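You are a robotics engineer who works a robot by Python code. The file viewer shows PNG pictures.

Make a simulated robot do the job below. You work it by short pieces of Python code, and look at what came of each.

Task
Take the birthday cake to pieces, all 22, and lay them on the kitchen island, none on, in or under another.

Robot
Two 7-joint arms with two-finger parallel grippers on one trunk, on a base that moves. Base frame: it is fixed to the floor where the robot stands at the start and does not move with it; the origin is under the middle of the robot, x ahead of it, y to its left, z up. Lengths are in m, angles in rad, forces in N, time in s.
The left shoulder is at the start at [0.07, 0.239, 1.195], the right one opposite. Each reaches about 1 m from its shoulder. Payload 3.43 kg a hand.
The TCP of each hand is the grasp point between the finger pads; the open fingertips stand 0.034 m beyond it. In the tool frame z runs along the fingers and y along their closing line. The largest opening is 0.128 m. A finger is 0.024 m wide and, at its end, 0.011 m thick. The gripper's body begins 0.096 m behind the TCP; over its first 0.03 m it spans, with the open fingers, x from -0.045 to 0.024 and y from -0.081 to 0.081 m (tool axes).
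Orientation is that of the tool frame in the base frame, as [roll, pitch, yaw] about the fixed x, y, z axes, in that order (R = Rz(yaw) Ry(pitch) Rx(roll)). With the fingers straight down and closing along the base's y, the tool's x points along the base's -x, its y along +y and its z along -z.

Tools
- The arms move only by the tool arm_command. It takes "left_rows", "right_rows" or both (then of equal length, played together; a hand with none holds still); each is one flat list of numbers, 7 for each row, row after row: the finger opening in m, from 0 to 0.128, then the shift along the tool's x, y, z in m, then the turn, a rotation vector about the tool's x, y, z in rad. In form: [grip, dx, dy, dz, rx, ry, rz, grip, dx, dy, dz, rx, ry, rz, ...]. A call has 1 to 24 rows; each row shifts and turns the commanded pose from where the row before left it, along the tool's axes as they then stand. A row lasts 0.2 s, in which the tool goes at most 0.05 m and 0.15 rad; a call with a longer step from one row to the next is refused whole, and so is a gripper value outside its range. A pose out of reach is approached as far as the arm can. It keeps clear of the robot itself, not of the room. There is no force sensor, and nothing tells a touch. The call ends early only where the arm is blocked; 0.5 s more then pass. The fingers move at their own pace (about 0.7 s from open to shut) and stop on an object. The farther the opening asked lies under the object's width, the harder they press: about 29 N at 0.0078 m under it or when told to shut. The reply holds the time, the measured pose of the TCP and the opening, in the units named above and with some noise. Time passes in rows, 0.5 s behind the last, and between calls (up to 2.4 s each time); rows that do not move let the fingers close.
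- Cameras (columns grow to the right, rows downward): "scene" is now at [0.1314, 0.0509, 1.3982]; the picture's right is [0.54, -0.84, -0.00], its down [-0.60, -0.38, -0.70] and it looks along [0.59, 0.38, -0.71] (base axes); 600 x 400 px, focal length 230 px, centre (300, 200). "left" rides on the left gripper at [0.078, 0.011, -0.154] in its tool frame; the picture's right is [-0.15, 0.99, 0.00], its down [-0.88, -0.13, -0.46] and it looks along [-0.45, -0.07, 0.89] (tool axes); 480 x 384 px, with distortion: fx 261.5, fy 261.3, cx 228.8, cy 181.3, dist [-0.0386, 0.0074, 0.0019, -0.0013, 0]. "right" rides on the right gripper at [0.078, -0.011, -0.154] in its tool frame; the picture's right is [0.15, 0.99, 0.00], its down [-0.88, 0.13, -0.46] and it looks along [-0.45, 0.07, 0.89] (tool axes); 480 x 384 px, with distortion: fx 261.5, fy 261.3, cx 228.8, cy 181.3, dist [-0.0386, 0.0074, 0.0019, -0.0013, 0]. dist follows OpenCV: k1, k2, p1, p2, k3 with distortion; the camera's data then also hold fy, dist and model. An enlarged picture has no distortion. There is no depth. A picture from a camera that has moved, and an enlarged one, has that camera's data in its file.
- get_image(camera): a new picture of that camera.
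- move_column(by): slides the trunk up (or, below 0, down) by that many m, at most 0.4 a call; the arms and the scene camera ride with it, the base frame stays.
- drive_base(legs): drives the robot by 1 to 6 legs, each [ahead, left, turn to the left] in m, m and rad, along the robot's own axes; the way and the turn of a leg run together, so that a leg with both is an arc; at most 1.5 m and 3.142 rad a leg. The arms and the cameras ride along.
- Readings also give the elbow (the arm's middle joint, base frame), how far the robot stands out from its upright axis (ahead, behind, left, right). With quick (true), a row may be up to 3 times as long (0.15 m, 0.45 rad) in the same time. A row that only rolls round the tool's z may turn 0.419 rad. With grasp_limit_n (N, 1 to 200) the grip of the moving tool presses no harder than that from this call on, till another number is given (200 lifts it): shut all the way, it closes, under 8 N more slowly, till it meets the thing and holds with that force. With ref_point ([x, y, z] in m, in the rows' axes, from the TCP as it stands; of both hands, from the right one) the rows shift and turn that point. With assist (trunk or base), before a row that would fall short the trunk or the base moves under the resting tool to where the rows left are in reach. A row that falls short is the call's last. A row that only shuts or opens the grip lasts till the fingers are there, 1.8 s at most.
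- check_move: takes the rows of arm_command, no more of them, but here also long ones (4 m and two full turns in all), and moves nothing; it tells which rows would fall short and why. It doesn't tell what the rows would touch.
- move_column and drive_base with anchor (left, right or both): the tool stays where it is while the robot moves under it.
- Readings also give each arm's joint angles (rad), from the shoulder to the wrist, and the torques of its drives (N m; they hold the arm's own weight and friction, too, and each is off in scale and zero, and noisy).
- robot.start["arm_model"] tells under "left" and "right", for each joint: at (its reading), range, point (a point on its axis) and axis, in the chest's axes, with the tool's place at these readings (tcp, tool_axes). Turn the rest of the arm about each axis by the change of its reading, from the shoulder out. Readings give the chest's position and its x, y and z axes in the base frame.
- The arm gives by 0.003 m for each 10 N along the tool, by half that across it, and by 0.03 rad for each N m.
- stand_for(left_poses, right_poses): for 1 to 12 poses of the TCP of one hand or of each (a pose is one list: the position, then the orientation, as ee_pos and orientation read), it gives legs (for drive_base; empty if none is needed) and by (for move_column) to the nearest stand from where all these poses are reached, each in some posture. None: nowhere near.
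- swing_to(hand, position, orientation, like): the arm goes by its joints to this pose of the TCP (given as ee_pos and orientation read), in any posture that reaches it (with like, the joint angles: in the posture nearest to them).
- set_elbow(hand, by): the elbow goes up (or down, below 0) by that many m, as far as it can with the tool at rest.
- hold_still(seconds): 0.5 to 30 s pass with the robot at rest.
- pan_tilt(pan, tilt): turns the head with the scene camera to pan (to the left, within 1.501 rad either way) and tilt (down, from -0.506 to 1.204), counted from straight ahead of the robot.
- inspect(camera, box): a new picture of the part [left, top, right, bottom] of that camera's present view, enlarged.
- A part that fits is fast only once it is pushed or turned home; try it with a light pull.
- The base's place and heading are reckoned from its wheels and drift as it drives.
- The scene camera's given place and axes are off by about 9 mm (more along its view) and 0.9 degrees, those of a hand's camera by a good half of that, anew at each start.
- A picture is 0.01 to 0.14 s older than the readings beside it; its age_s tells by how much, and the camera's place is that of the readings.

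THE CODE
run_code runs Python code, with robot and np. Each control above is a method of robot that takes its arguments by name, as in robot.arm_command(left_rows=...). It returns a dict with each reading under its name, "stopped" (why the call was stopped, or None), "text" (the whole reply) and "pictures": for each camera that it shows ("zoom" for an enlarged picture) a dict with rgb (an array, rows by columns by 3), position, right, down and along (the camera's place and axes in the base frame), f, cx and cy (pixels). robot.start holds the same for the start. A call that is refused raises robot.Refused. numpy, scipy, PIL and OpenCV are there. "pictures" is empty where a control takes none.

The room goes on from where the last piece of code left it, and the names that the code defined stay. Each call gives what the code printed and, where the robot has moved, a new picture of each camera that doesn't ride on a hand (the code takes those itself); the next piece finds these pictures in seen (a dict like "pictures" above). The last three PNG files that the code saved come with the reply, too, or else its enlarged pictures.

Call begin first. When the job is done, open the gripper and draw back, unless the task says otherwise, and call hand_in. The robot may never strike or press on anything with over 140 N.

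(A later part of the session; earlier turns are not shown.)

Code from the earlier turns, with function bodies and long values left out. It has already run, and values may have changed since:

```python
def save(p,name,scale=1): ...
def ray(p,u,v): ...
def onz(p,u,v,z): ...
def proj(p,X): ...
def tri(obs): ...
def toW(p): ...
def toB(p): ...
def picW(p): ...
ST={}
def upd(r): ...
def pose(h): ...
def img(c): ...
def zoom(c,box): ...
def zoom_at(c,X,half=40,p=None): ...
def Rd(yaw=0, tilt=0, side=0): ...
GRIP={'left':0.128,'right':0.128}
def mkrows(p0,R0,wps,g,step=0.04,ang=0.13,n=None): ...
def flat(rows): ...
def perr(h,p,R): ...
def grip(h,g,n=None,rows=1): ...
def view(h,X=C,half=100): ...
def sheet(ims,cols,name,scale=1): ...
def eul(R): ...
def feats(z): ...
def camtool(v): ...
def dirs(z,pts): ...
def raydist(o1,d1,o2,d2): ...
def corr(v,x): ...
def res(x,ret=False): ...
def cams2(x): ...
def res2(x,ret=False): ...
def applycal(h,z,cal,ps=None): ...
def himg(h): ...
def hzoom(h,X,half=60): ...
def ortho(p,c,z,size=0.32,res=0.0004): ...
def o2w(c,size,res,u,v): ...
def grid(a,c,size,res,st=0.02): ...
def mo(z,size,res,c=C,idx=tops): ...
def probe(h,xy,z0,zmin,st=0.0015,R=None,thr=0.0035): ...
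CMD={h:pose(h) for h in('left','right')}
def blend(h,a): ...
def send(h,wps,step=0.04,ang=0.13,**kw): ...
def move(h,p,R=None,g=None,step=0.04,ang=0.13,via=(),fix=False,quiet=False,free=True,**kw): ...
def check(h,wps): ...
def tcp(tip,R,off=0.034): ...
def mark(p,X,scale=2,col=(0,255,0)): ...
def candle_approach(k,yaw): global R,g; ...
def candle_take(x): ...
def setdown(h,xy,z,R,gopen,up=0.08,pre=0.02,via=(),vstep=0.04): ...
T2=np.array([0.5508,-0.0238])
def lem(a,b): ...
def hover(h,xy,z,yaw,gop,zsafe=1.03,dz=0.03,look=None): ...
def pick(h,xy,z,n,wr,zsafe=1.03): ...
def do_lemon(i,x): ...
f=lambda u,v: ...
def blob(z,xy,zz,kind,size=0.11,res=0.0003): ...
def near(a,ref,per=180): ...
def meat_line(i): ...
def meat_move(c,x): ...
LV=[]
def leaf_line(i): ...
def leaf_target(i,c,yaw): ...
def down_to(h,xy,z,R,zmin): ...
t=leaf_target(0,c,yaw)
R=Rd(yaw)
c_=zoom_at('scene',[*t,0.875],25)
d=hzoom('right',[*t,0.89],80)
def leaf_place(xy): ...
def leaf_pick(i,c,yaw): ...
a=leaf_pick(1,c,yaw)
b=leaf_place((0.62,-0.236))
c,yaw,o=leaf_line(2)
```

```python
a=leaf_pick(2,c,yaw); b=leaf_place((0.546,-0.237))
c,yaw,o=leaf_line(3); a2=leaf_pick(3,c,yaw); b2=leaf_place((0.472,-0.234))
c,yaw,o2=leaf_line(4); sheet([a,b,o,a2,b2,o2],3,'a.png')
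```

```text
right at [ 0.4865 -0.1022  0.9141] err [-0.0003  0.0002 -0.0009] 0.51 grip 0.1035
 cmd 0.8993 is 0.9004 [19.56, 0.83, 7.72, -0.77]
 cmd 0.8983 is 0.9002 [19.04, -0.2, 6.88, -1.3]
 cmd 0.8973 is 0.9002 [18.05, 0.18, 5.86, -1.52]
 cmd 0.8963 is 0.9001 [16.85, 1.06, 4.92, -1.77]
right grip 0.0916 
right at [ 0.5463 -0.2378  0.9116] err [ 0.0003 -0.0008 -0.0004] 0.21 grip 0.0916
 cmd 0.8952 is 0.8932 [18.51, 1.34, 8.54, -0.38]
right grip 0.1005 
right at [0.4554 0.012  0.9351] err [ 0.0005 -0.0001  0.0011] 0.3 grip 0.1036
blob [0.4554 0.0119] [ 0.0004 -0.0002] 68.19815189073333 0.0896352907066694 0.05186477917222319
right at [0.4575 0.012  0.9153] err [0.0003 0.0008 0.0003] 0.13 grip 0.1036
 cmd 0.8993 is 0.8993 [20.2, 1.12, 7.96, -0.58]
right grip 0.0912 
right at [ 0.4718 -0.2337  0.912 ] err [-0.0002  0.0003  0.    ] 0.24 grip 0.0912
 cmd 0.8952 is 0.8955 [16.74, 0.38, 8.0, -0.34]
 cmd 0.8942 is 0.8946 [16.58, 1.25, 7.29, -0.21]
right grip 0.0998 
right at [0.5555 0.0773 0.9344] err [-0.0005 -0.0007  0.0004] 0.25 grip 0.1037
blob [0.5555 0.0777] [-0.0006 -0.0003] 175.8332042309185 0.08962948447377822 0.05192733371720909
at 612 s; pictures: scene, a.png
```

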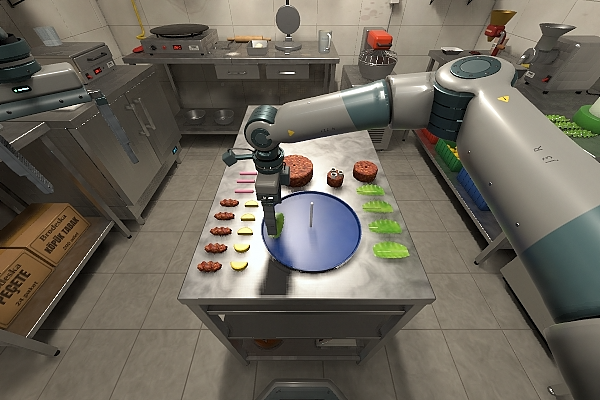

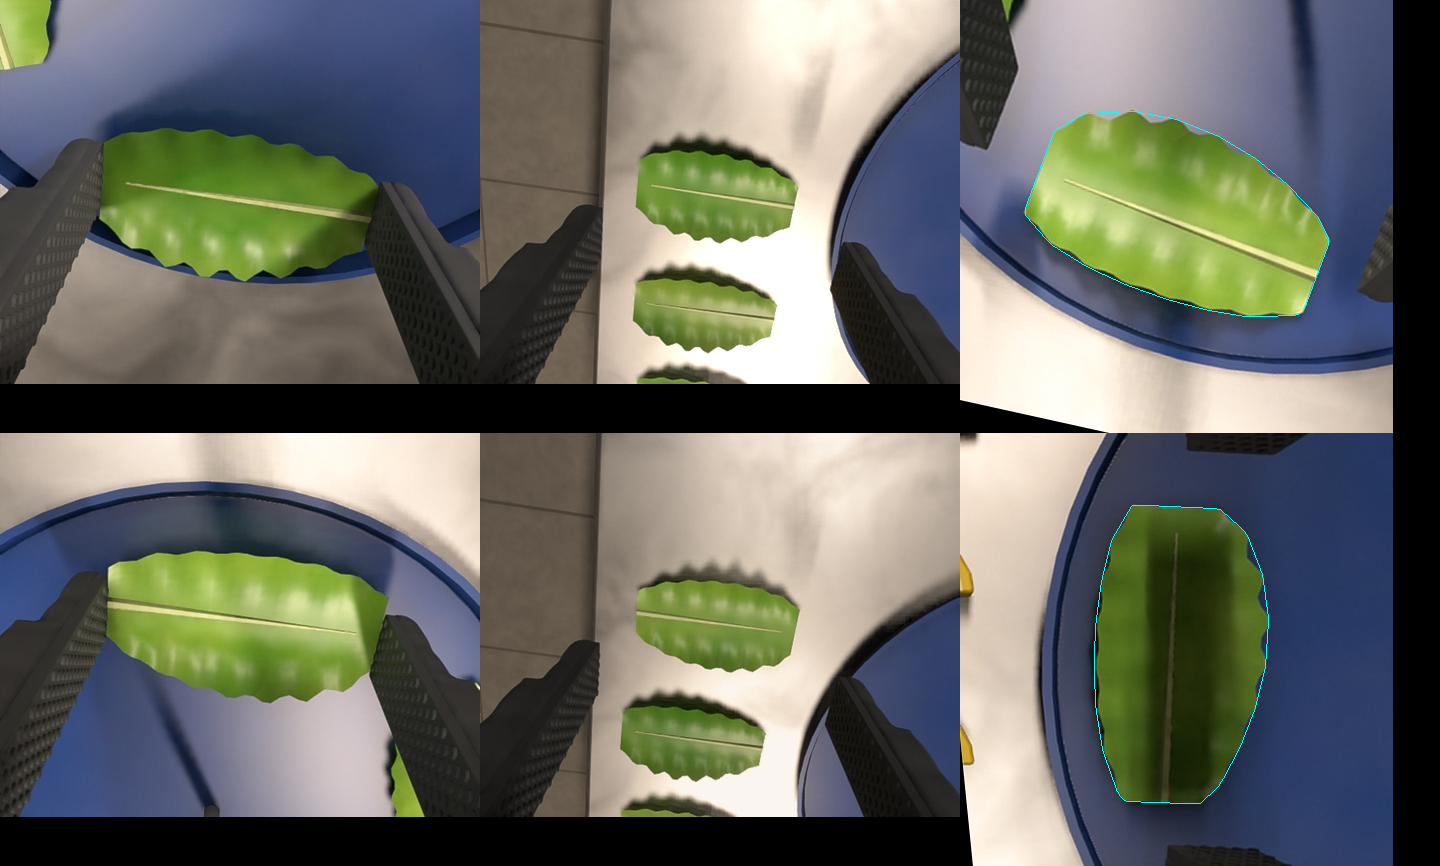

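```python
a=leaf_pick(4,c,yaw); b=leaf_place((0.400,-0.222))
move('right',[0.62,-0.14,1.22],Rd(0,-15),g=0.128,via=[(np.array([0.45,-0.22,1.1]),Rd(0))]); upd(robot.hold_still(seconds=0.5))
F1=himg('right')
move('right',[0.48,-0.42,1.18],Rd(-30))
move('left',[0.62,0.10,1.22],Rd(0,-15),g=0.128); upd(robot.hold_still(seconds=0.5))
F2=himg('left')
move('left',[0.48,0.42,1.18],Rd(30))
cc=[0.61,-0.01]
sheet([grid(ortho(Fk,cc,0.868,0.64,0.0008),cc,0.64,0.0008,0.04) for Fk in (F2,F1)],2,'b.png')
upd(robot.hold_still(seconds=3))
save(zoom('scene',[185,140,425,300]),'a.png',2.2)
```

```text
right at [0.5554 0.0757 0.9147] err [-0.0002  0.0002 -0.0003] 0.22 grip 0.1037
 cmd 0.8993 is 0.899 [23.11, 1.78, 8.66, -1.64]
right grip 0.0914 
right at [ 0.4003 -0.2218  0.913 ] err [0.0003 0.0002 0.001 ] 0.33 grip 0.0914
 cmd 0.8952 is 0.8942 [14.86, 0.51, 6.91, 0.2]
right grip 0.0995 
right at [ 0.6195 -0.1421  1.2177] err [-0.0005 -0.0021 -0.0023] 0.24 grip 0.1275
right at [ 0.4787 -0.4198  1.1804] err [-0.0013  0.0002  0.0004] 0.2 grip 0.1275
left at [0.6203 0.1001 1.2202] err [0.0003 0.0001 0.0002] 0.19 grip 0.1279
left at [0.4793 0.4198 1.1795] err [-0.0007 -0.0002 -0.0005] 0.42 grip 0.1279
at 644 s; pictures: scene, b.png, a.png
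```

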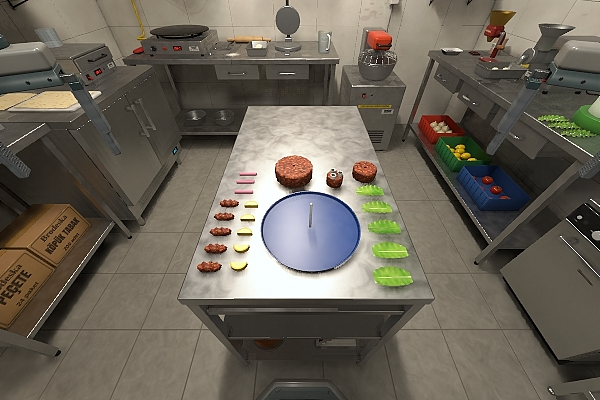

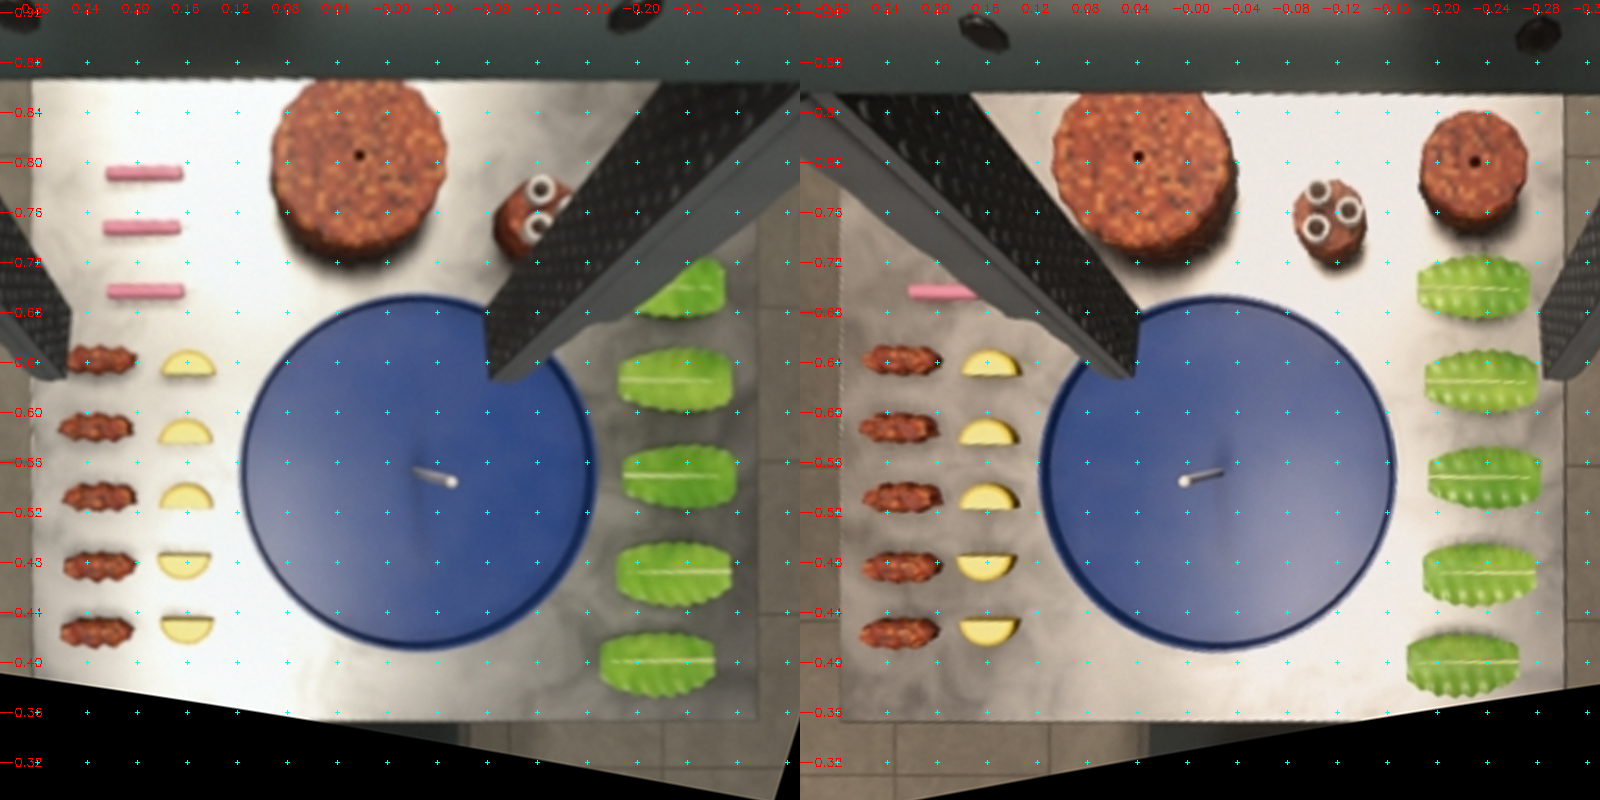

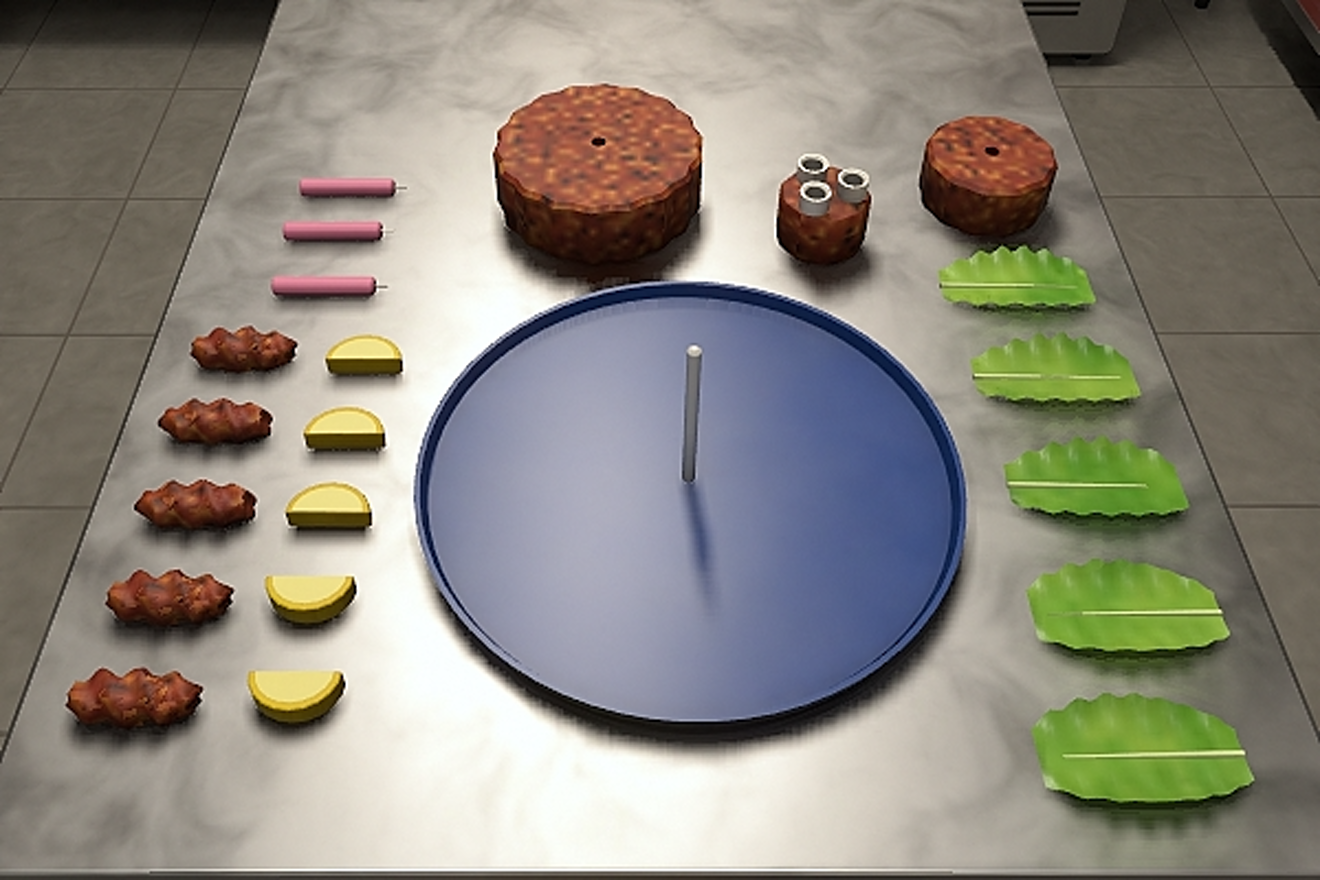

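```python
TT=np.array([0.7485,-0.1145])
hover('right',TT,0.9195,0,0.08,zsafe=1.06,dz=0.04)
z=hzoom('right',[*TT,0.89],60); print(blob(z,TT,0.885,'meat')[:4])
move('right',[*TT,0.9195],Rd(0),step=0.015,fix=True); zz=pose('right')[0][2]
grip('right',0.0,n=12)
a=zoom_at('scene',[*TT,0.885],18)
move('right',[*TT,0.931],Rd(0),step=0.005,free=False)
b=zoom_at('scene',[*TT,0.885],18)
c_=zoom_at('scene',[*T2,0.875],18)
sheet([a,b,c_],2,'a.png',1.2)
```

```text
right at [ 0.7476 -0.1145  0.9595] err [-0.0009  0.      0.    ] 0.2 grip 0.0808
(array([ 0.7451, -0.1148]), np.float64(-167.2611024784607), np.float64(0.0746396609443412), np.float64(0.058006445352364225))
right at [ 0.7488 -0.1143  0.9197] err [0.0003 0.0002 0.0002] 0.18 grip 0.0808
right grip 0.0573 
right at [ 0.7483 -0.1138  0.9308] err [-0.0002  0.0007 -0.0002] 0.07 grip 0.0573
at 658 s; pictures: scene, a.png
```

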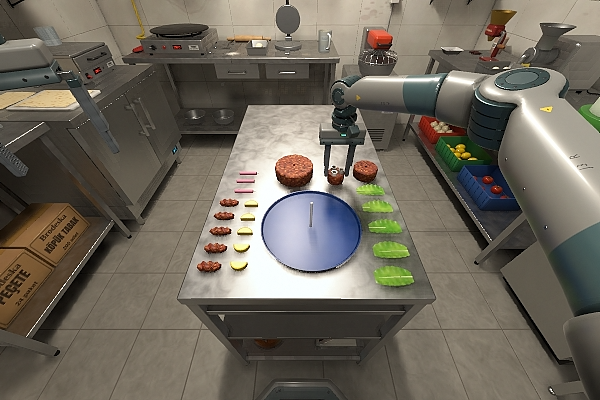

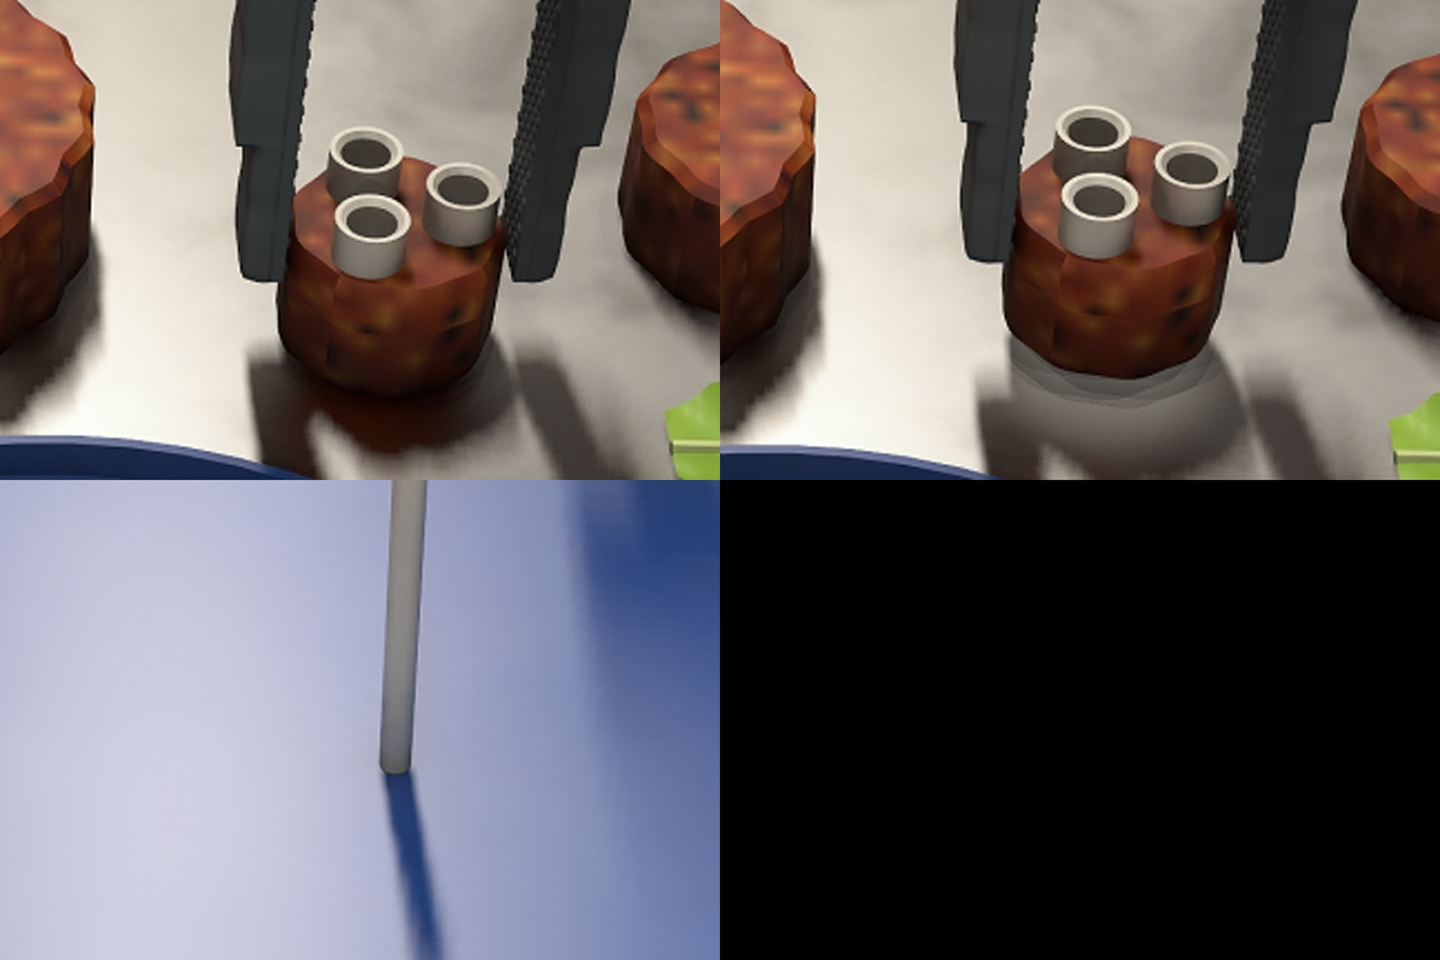

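```python
down_to('right',TT,zz,Rd(0),zz-0.003)
grip('right',0.064); grip('right',0.08)
move('right',[*TT,1.08],Rd(0),step=0.02)
move('right',[0.48,-0.42,1.18],Rd(-30),g=0.128)
upd(robot.hold_still(seconds=5))
save(zoom('scene',[185,140,425,300]),'a.png',2.2); print(ST['text'])
```

```text
cmd 0.9197 is 0.9213 [26.48, 1.29, 6.58, -2.84]
 cmd 0.9187 is 0.9213 [25.2, 0.77, 6.22, -3.04]
 cmd 0.9177 is 0.9213 [24.77, 2.02, 5.1, -2.99]
 cmd 0.9167 is 0.9213 [23.3, 1.8, 4.55, -3.13]
right grip 0.0646 
right grip 0.0802 
right at [ 0.7459 -0.1141  1.0818] err [-0.0026  0.0004  0.0018] 0.1 grip 0.0802
right at [ 0.4798 -0.4206  1.1759] err [-0.0002 -0.0006 -0.0041] 0.19 grip 0.128
time_s: 673.5
left_ee_pos: [0.4752, 0.719, 1.1798]
left_orientation: [-3.141, 0.002, -2.461]
left_grip_width: 0.1279
left_joint angles: [2.356, 1.159, -1.941, 1.913, -1.168, 1.803, -1.876]
left_joint torques: [15.22, -12.87, 7.63, -4.82, 0.07, -0.15, -0.12]
left_elbow: [0.1841, 0.8701, 1.3271]
right_ee_pos: [0.6094, -0.1111, 1.176]
right_orientation: [-3.14, 0.0, 2.775]
right_grip_width: 0.128
right_joint angles: [2.325, 1.161, -1.908, 1.922, -1.176, 1.808, -1.861]
right_joint torques: [11.63, -10.31, 7.49, -3.36, 0.37, 0.38, 0.19]
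right_elbow: [0.3827, -0.3508, 1.3249]
trunk travel left (down, up): [-0.675, 0.265]
robot x, y, heading: [0.0689, 0.2277, 0.162]
stands out: [0.538, 0.299, 0.7, 0.7]
chest position: [0.0691, 0.2267, 1.195]
chest axes: [[0.9874, 0.1584, -0.003], [-0.1584, 0.9874, 0.0], [0.0029, 0.0005, 1.0]]
head pan, tilt: [-0.002, 0.801]
at 674 s; pictures: scene, a.png
```

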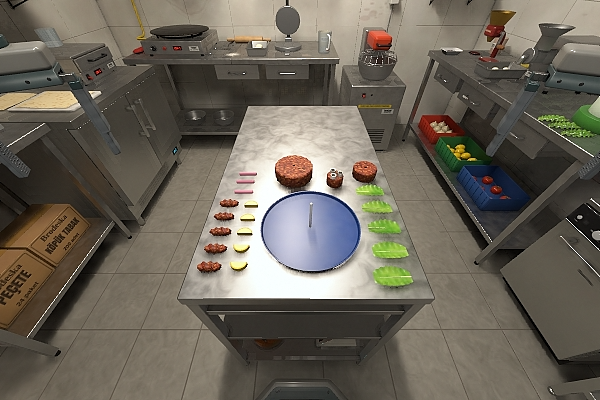

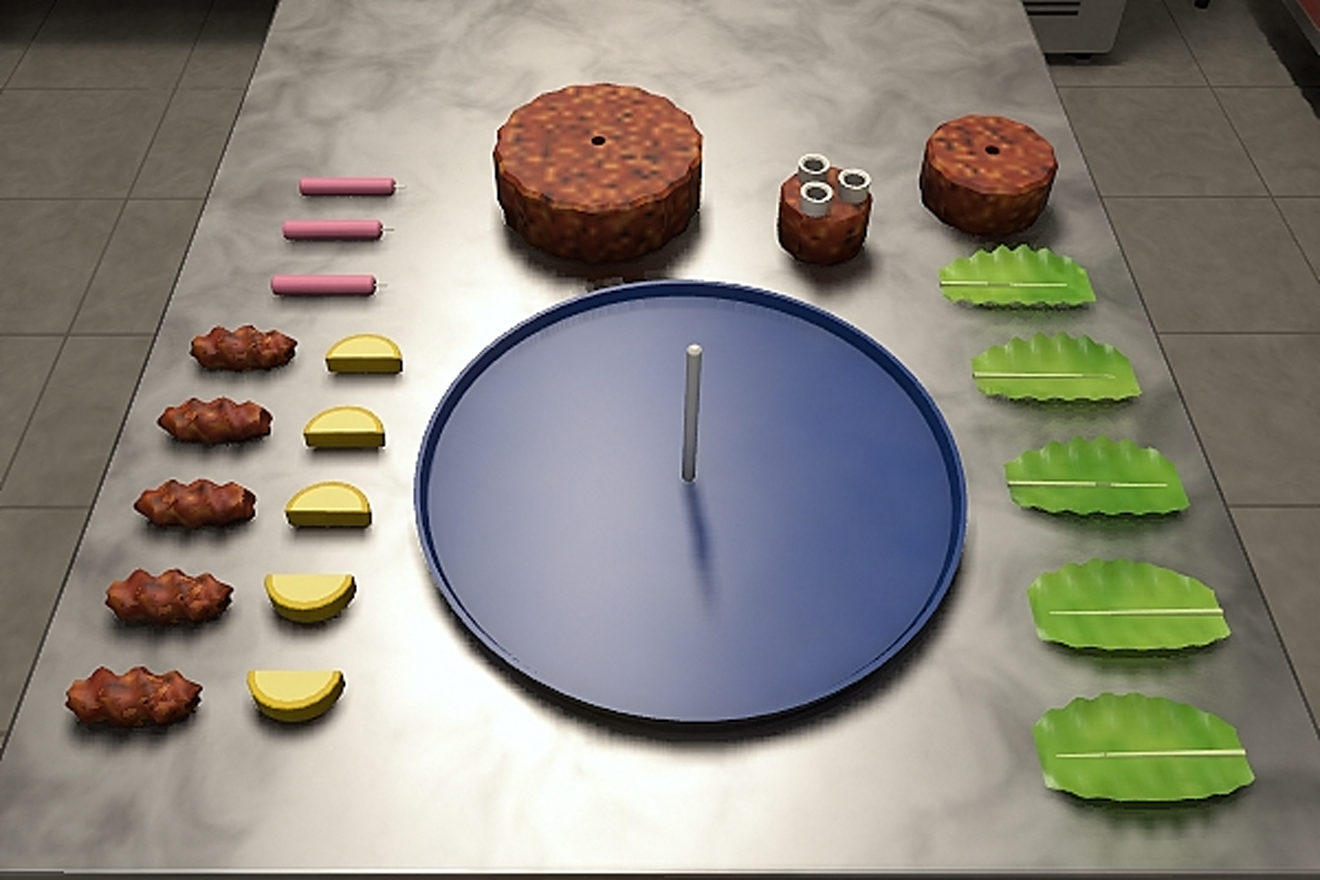

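Request:
hand_in()

```text
Handed in.
```

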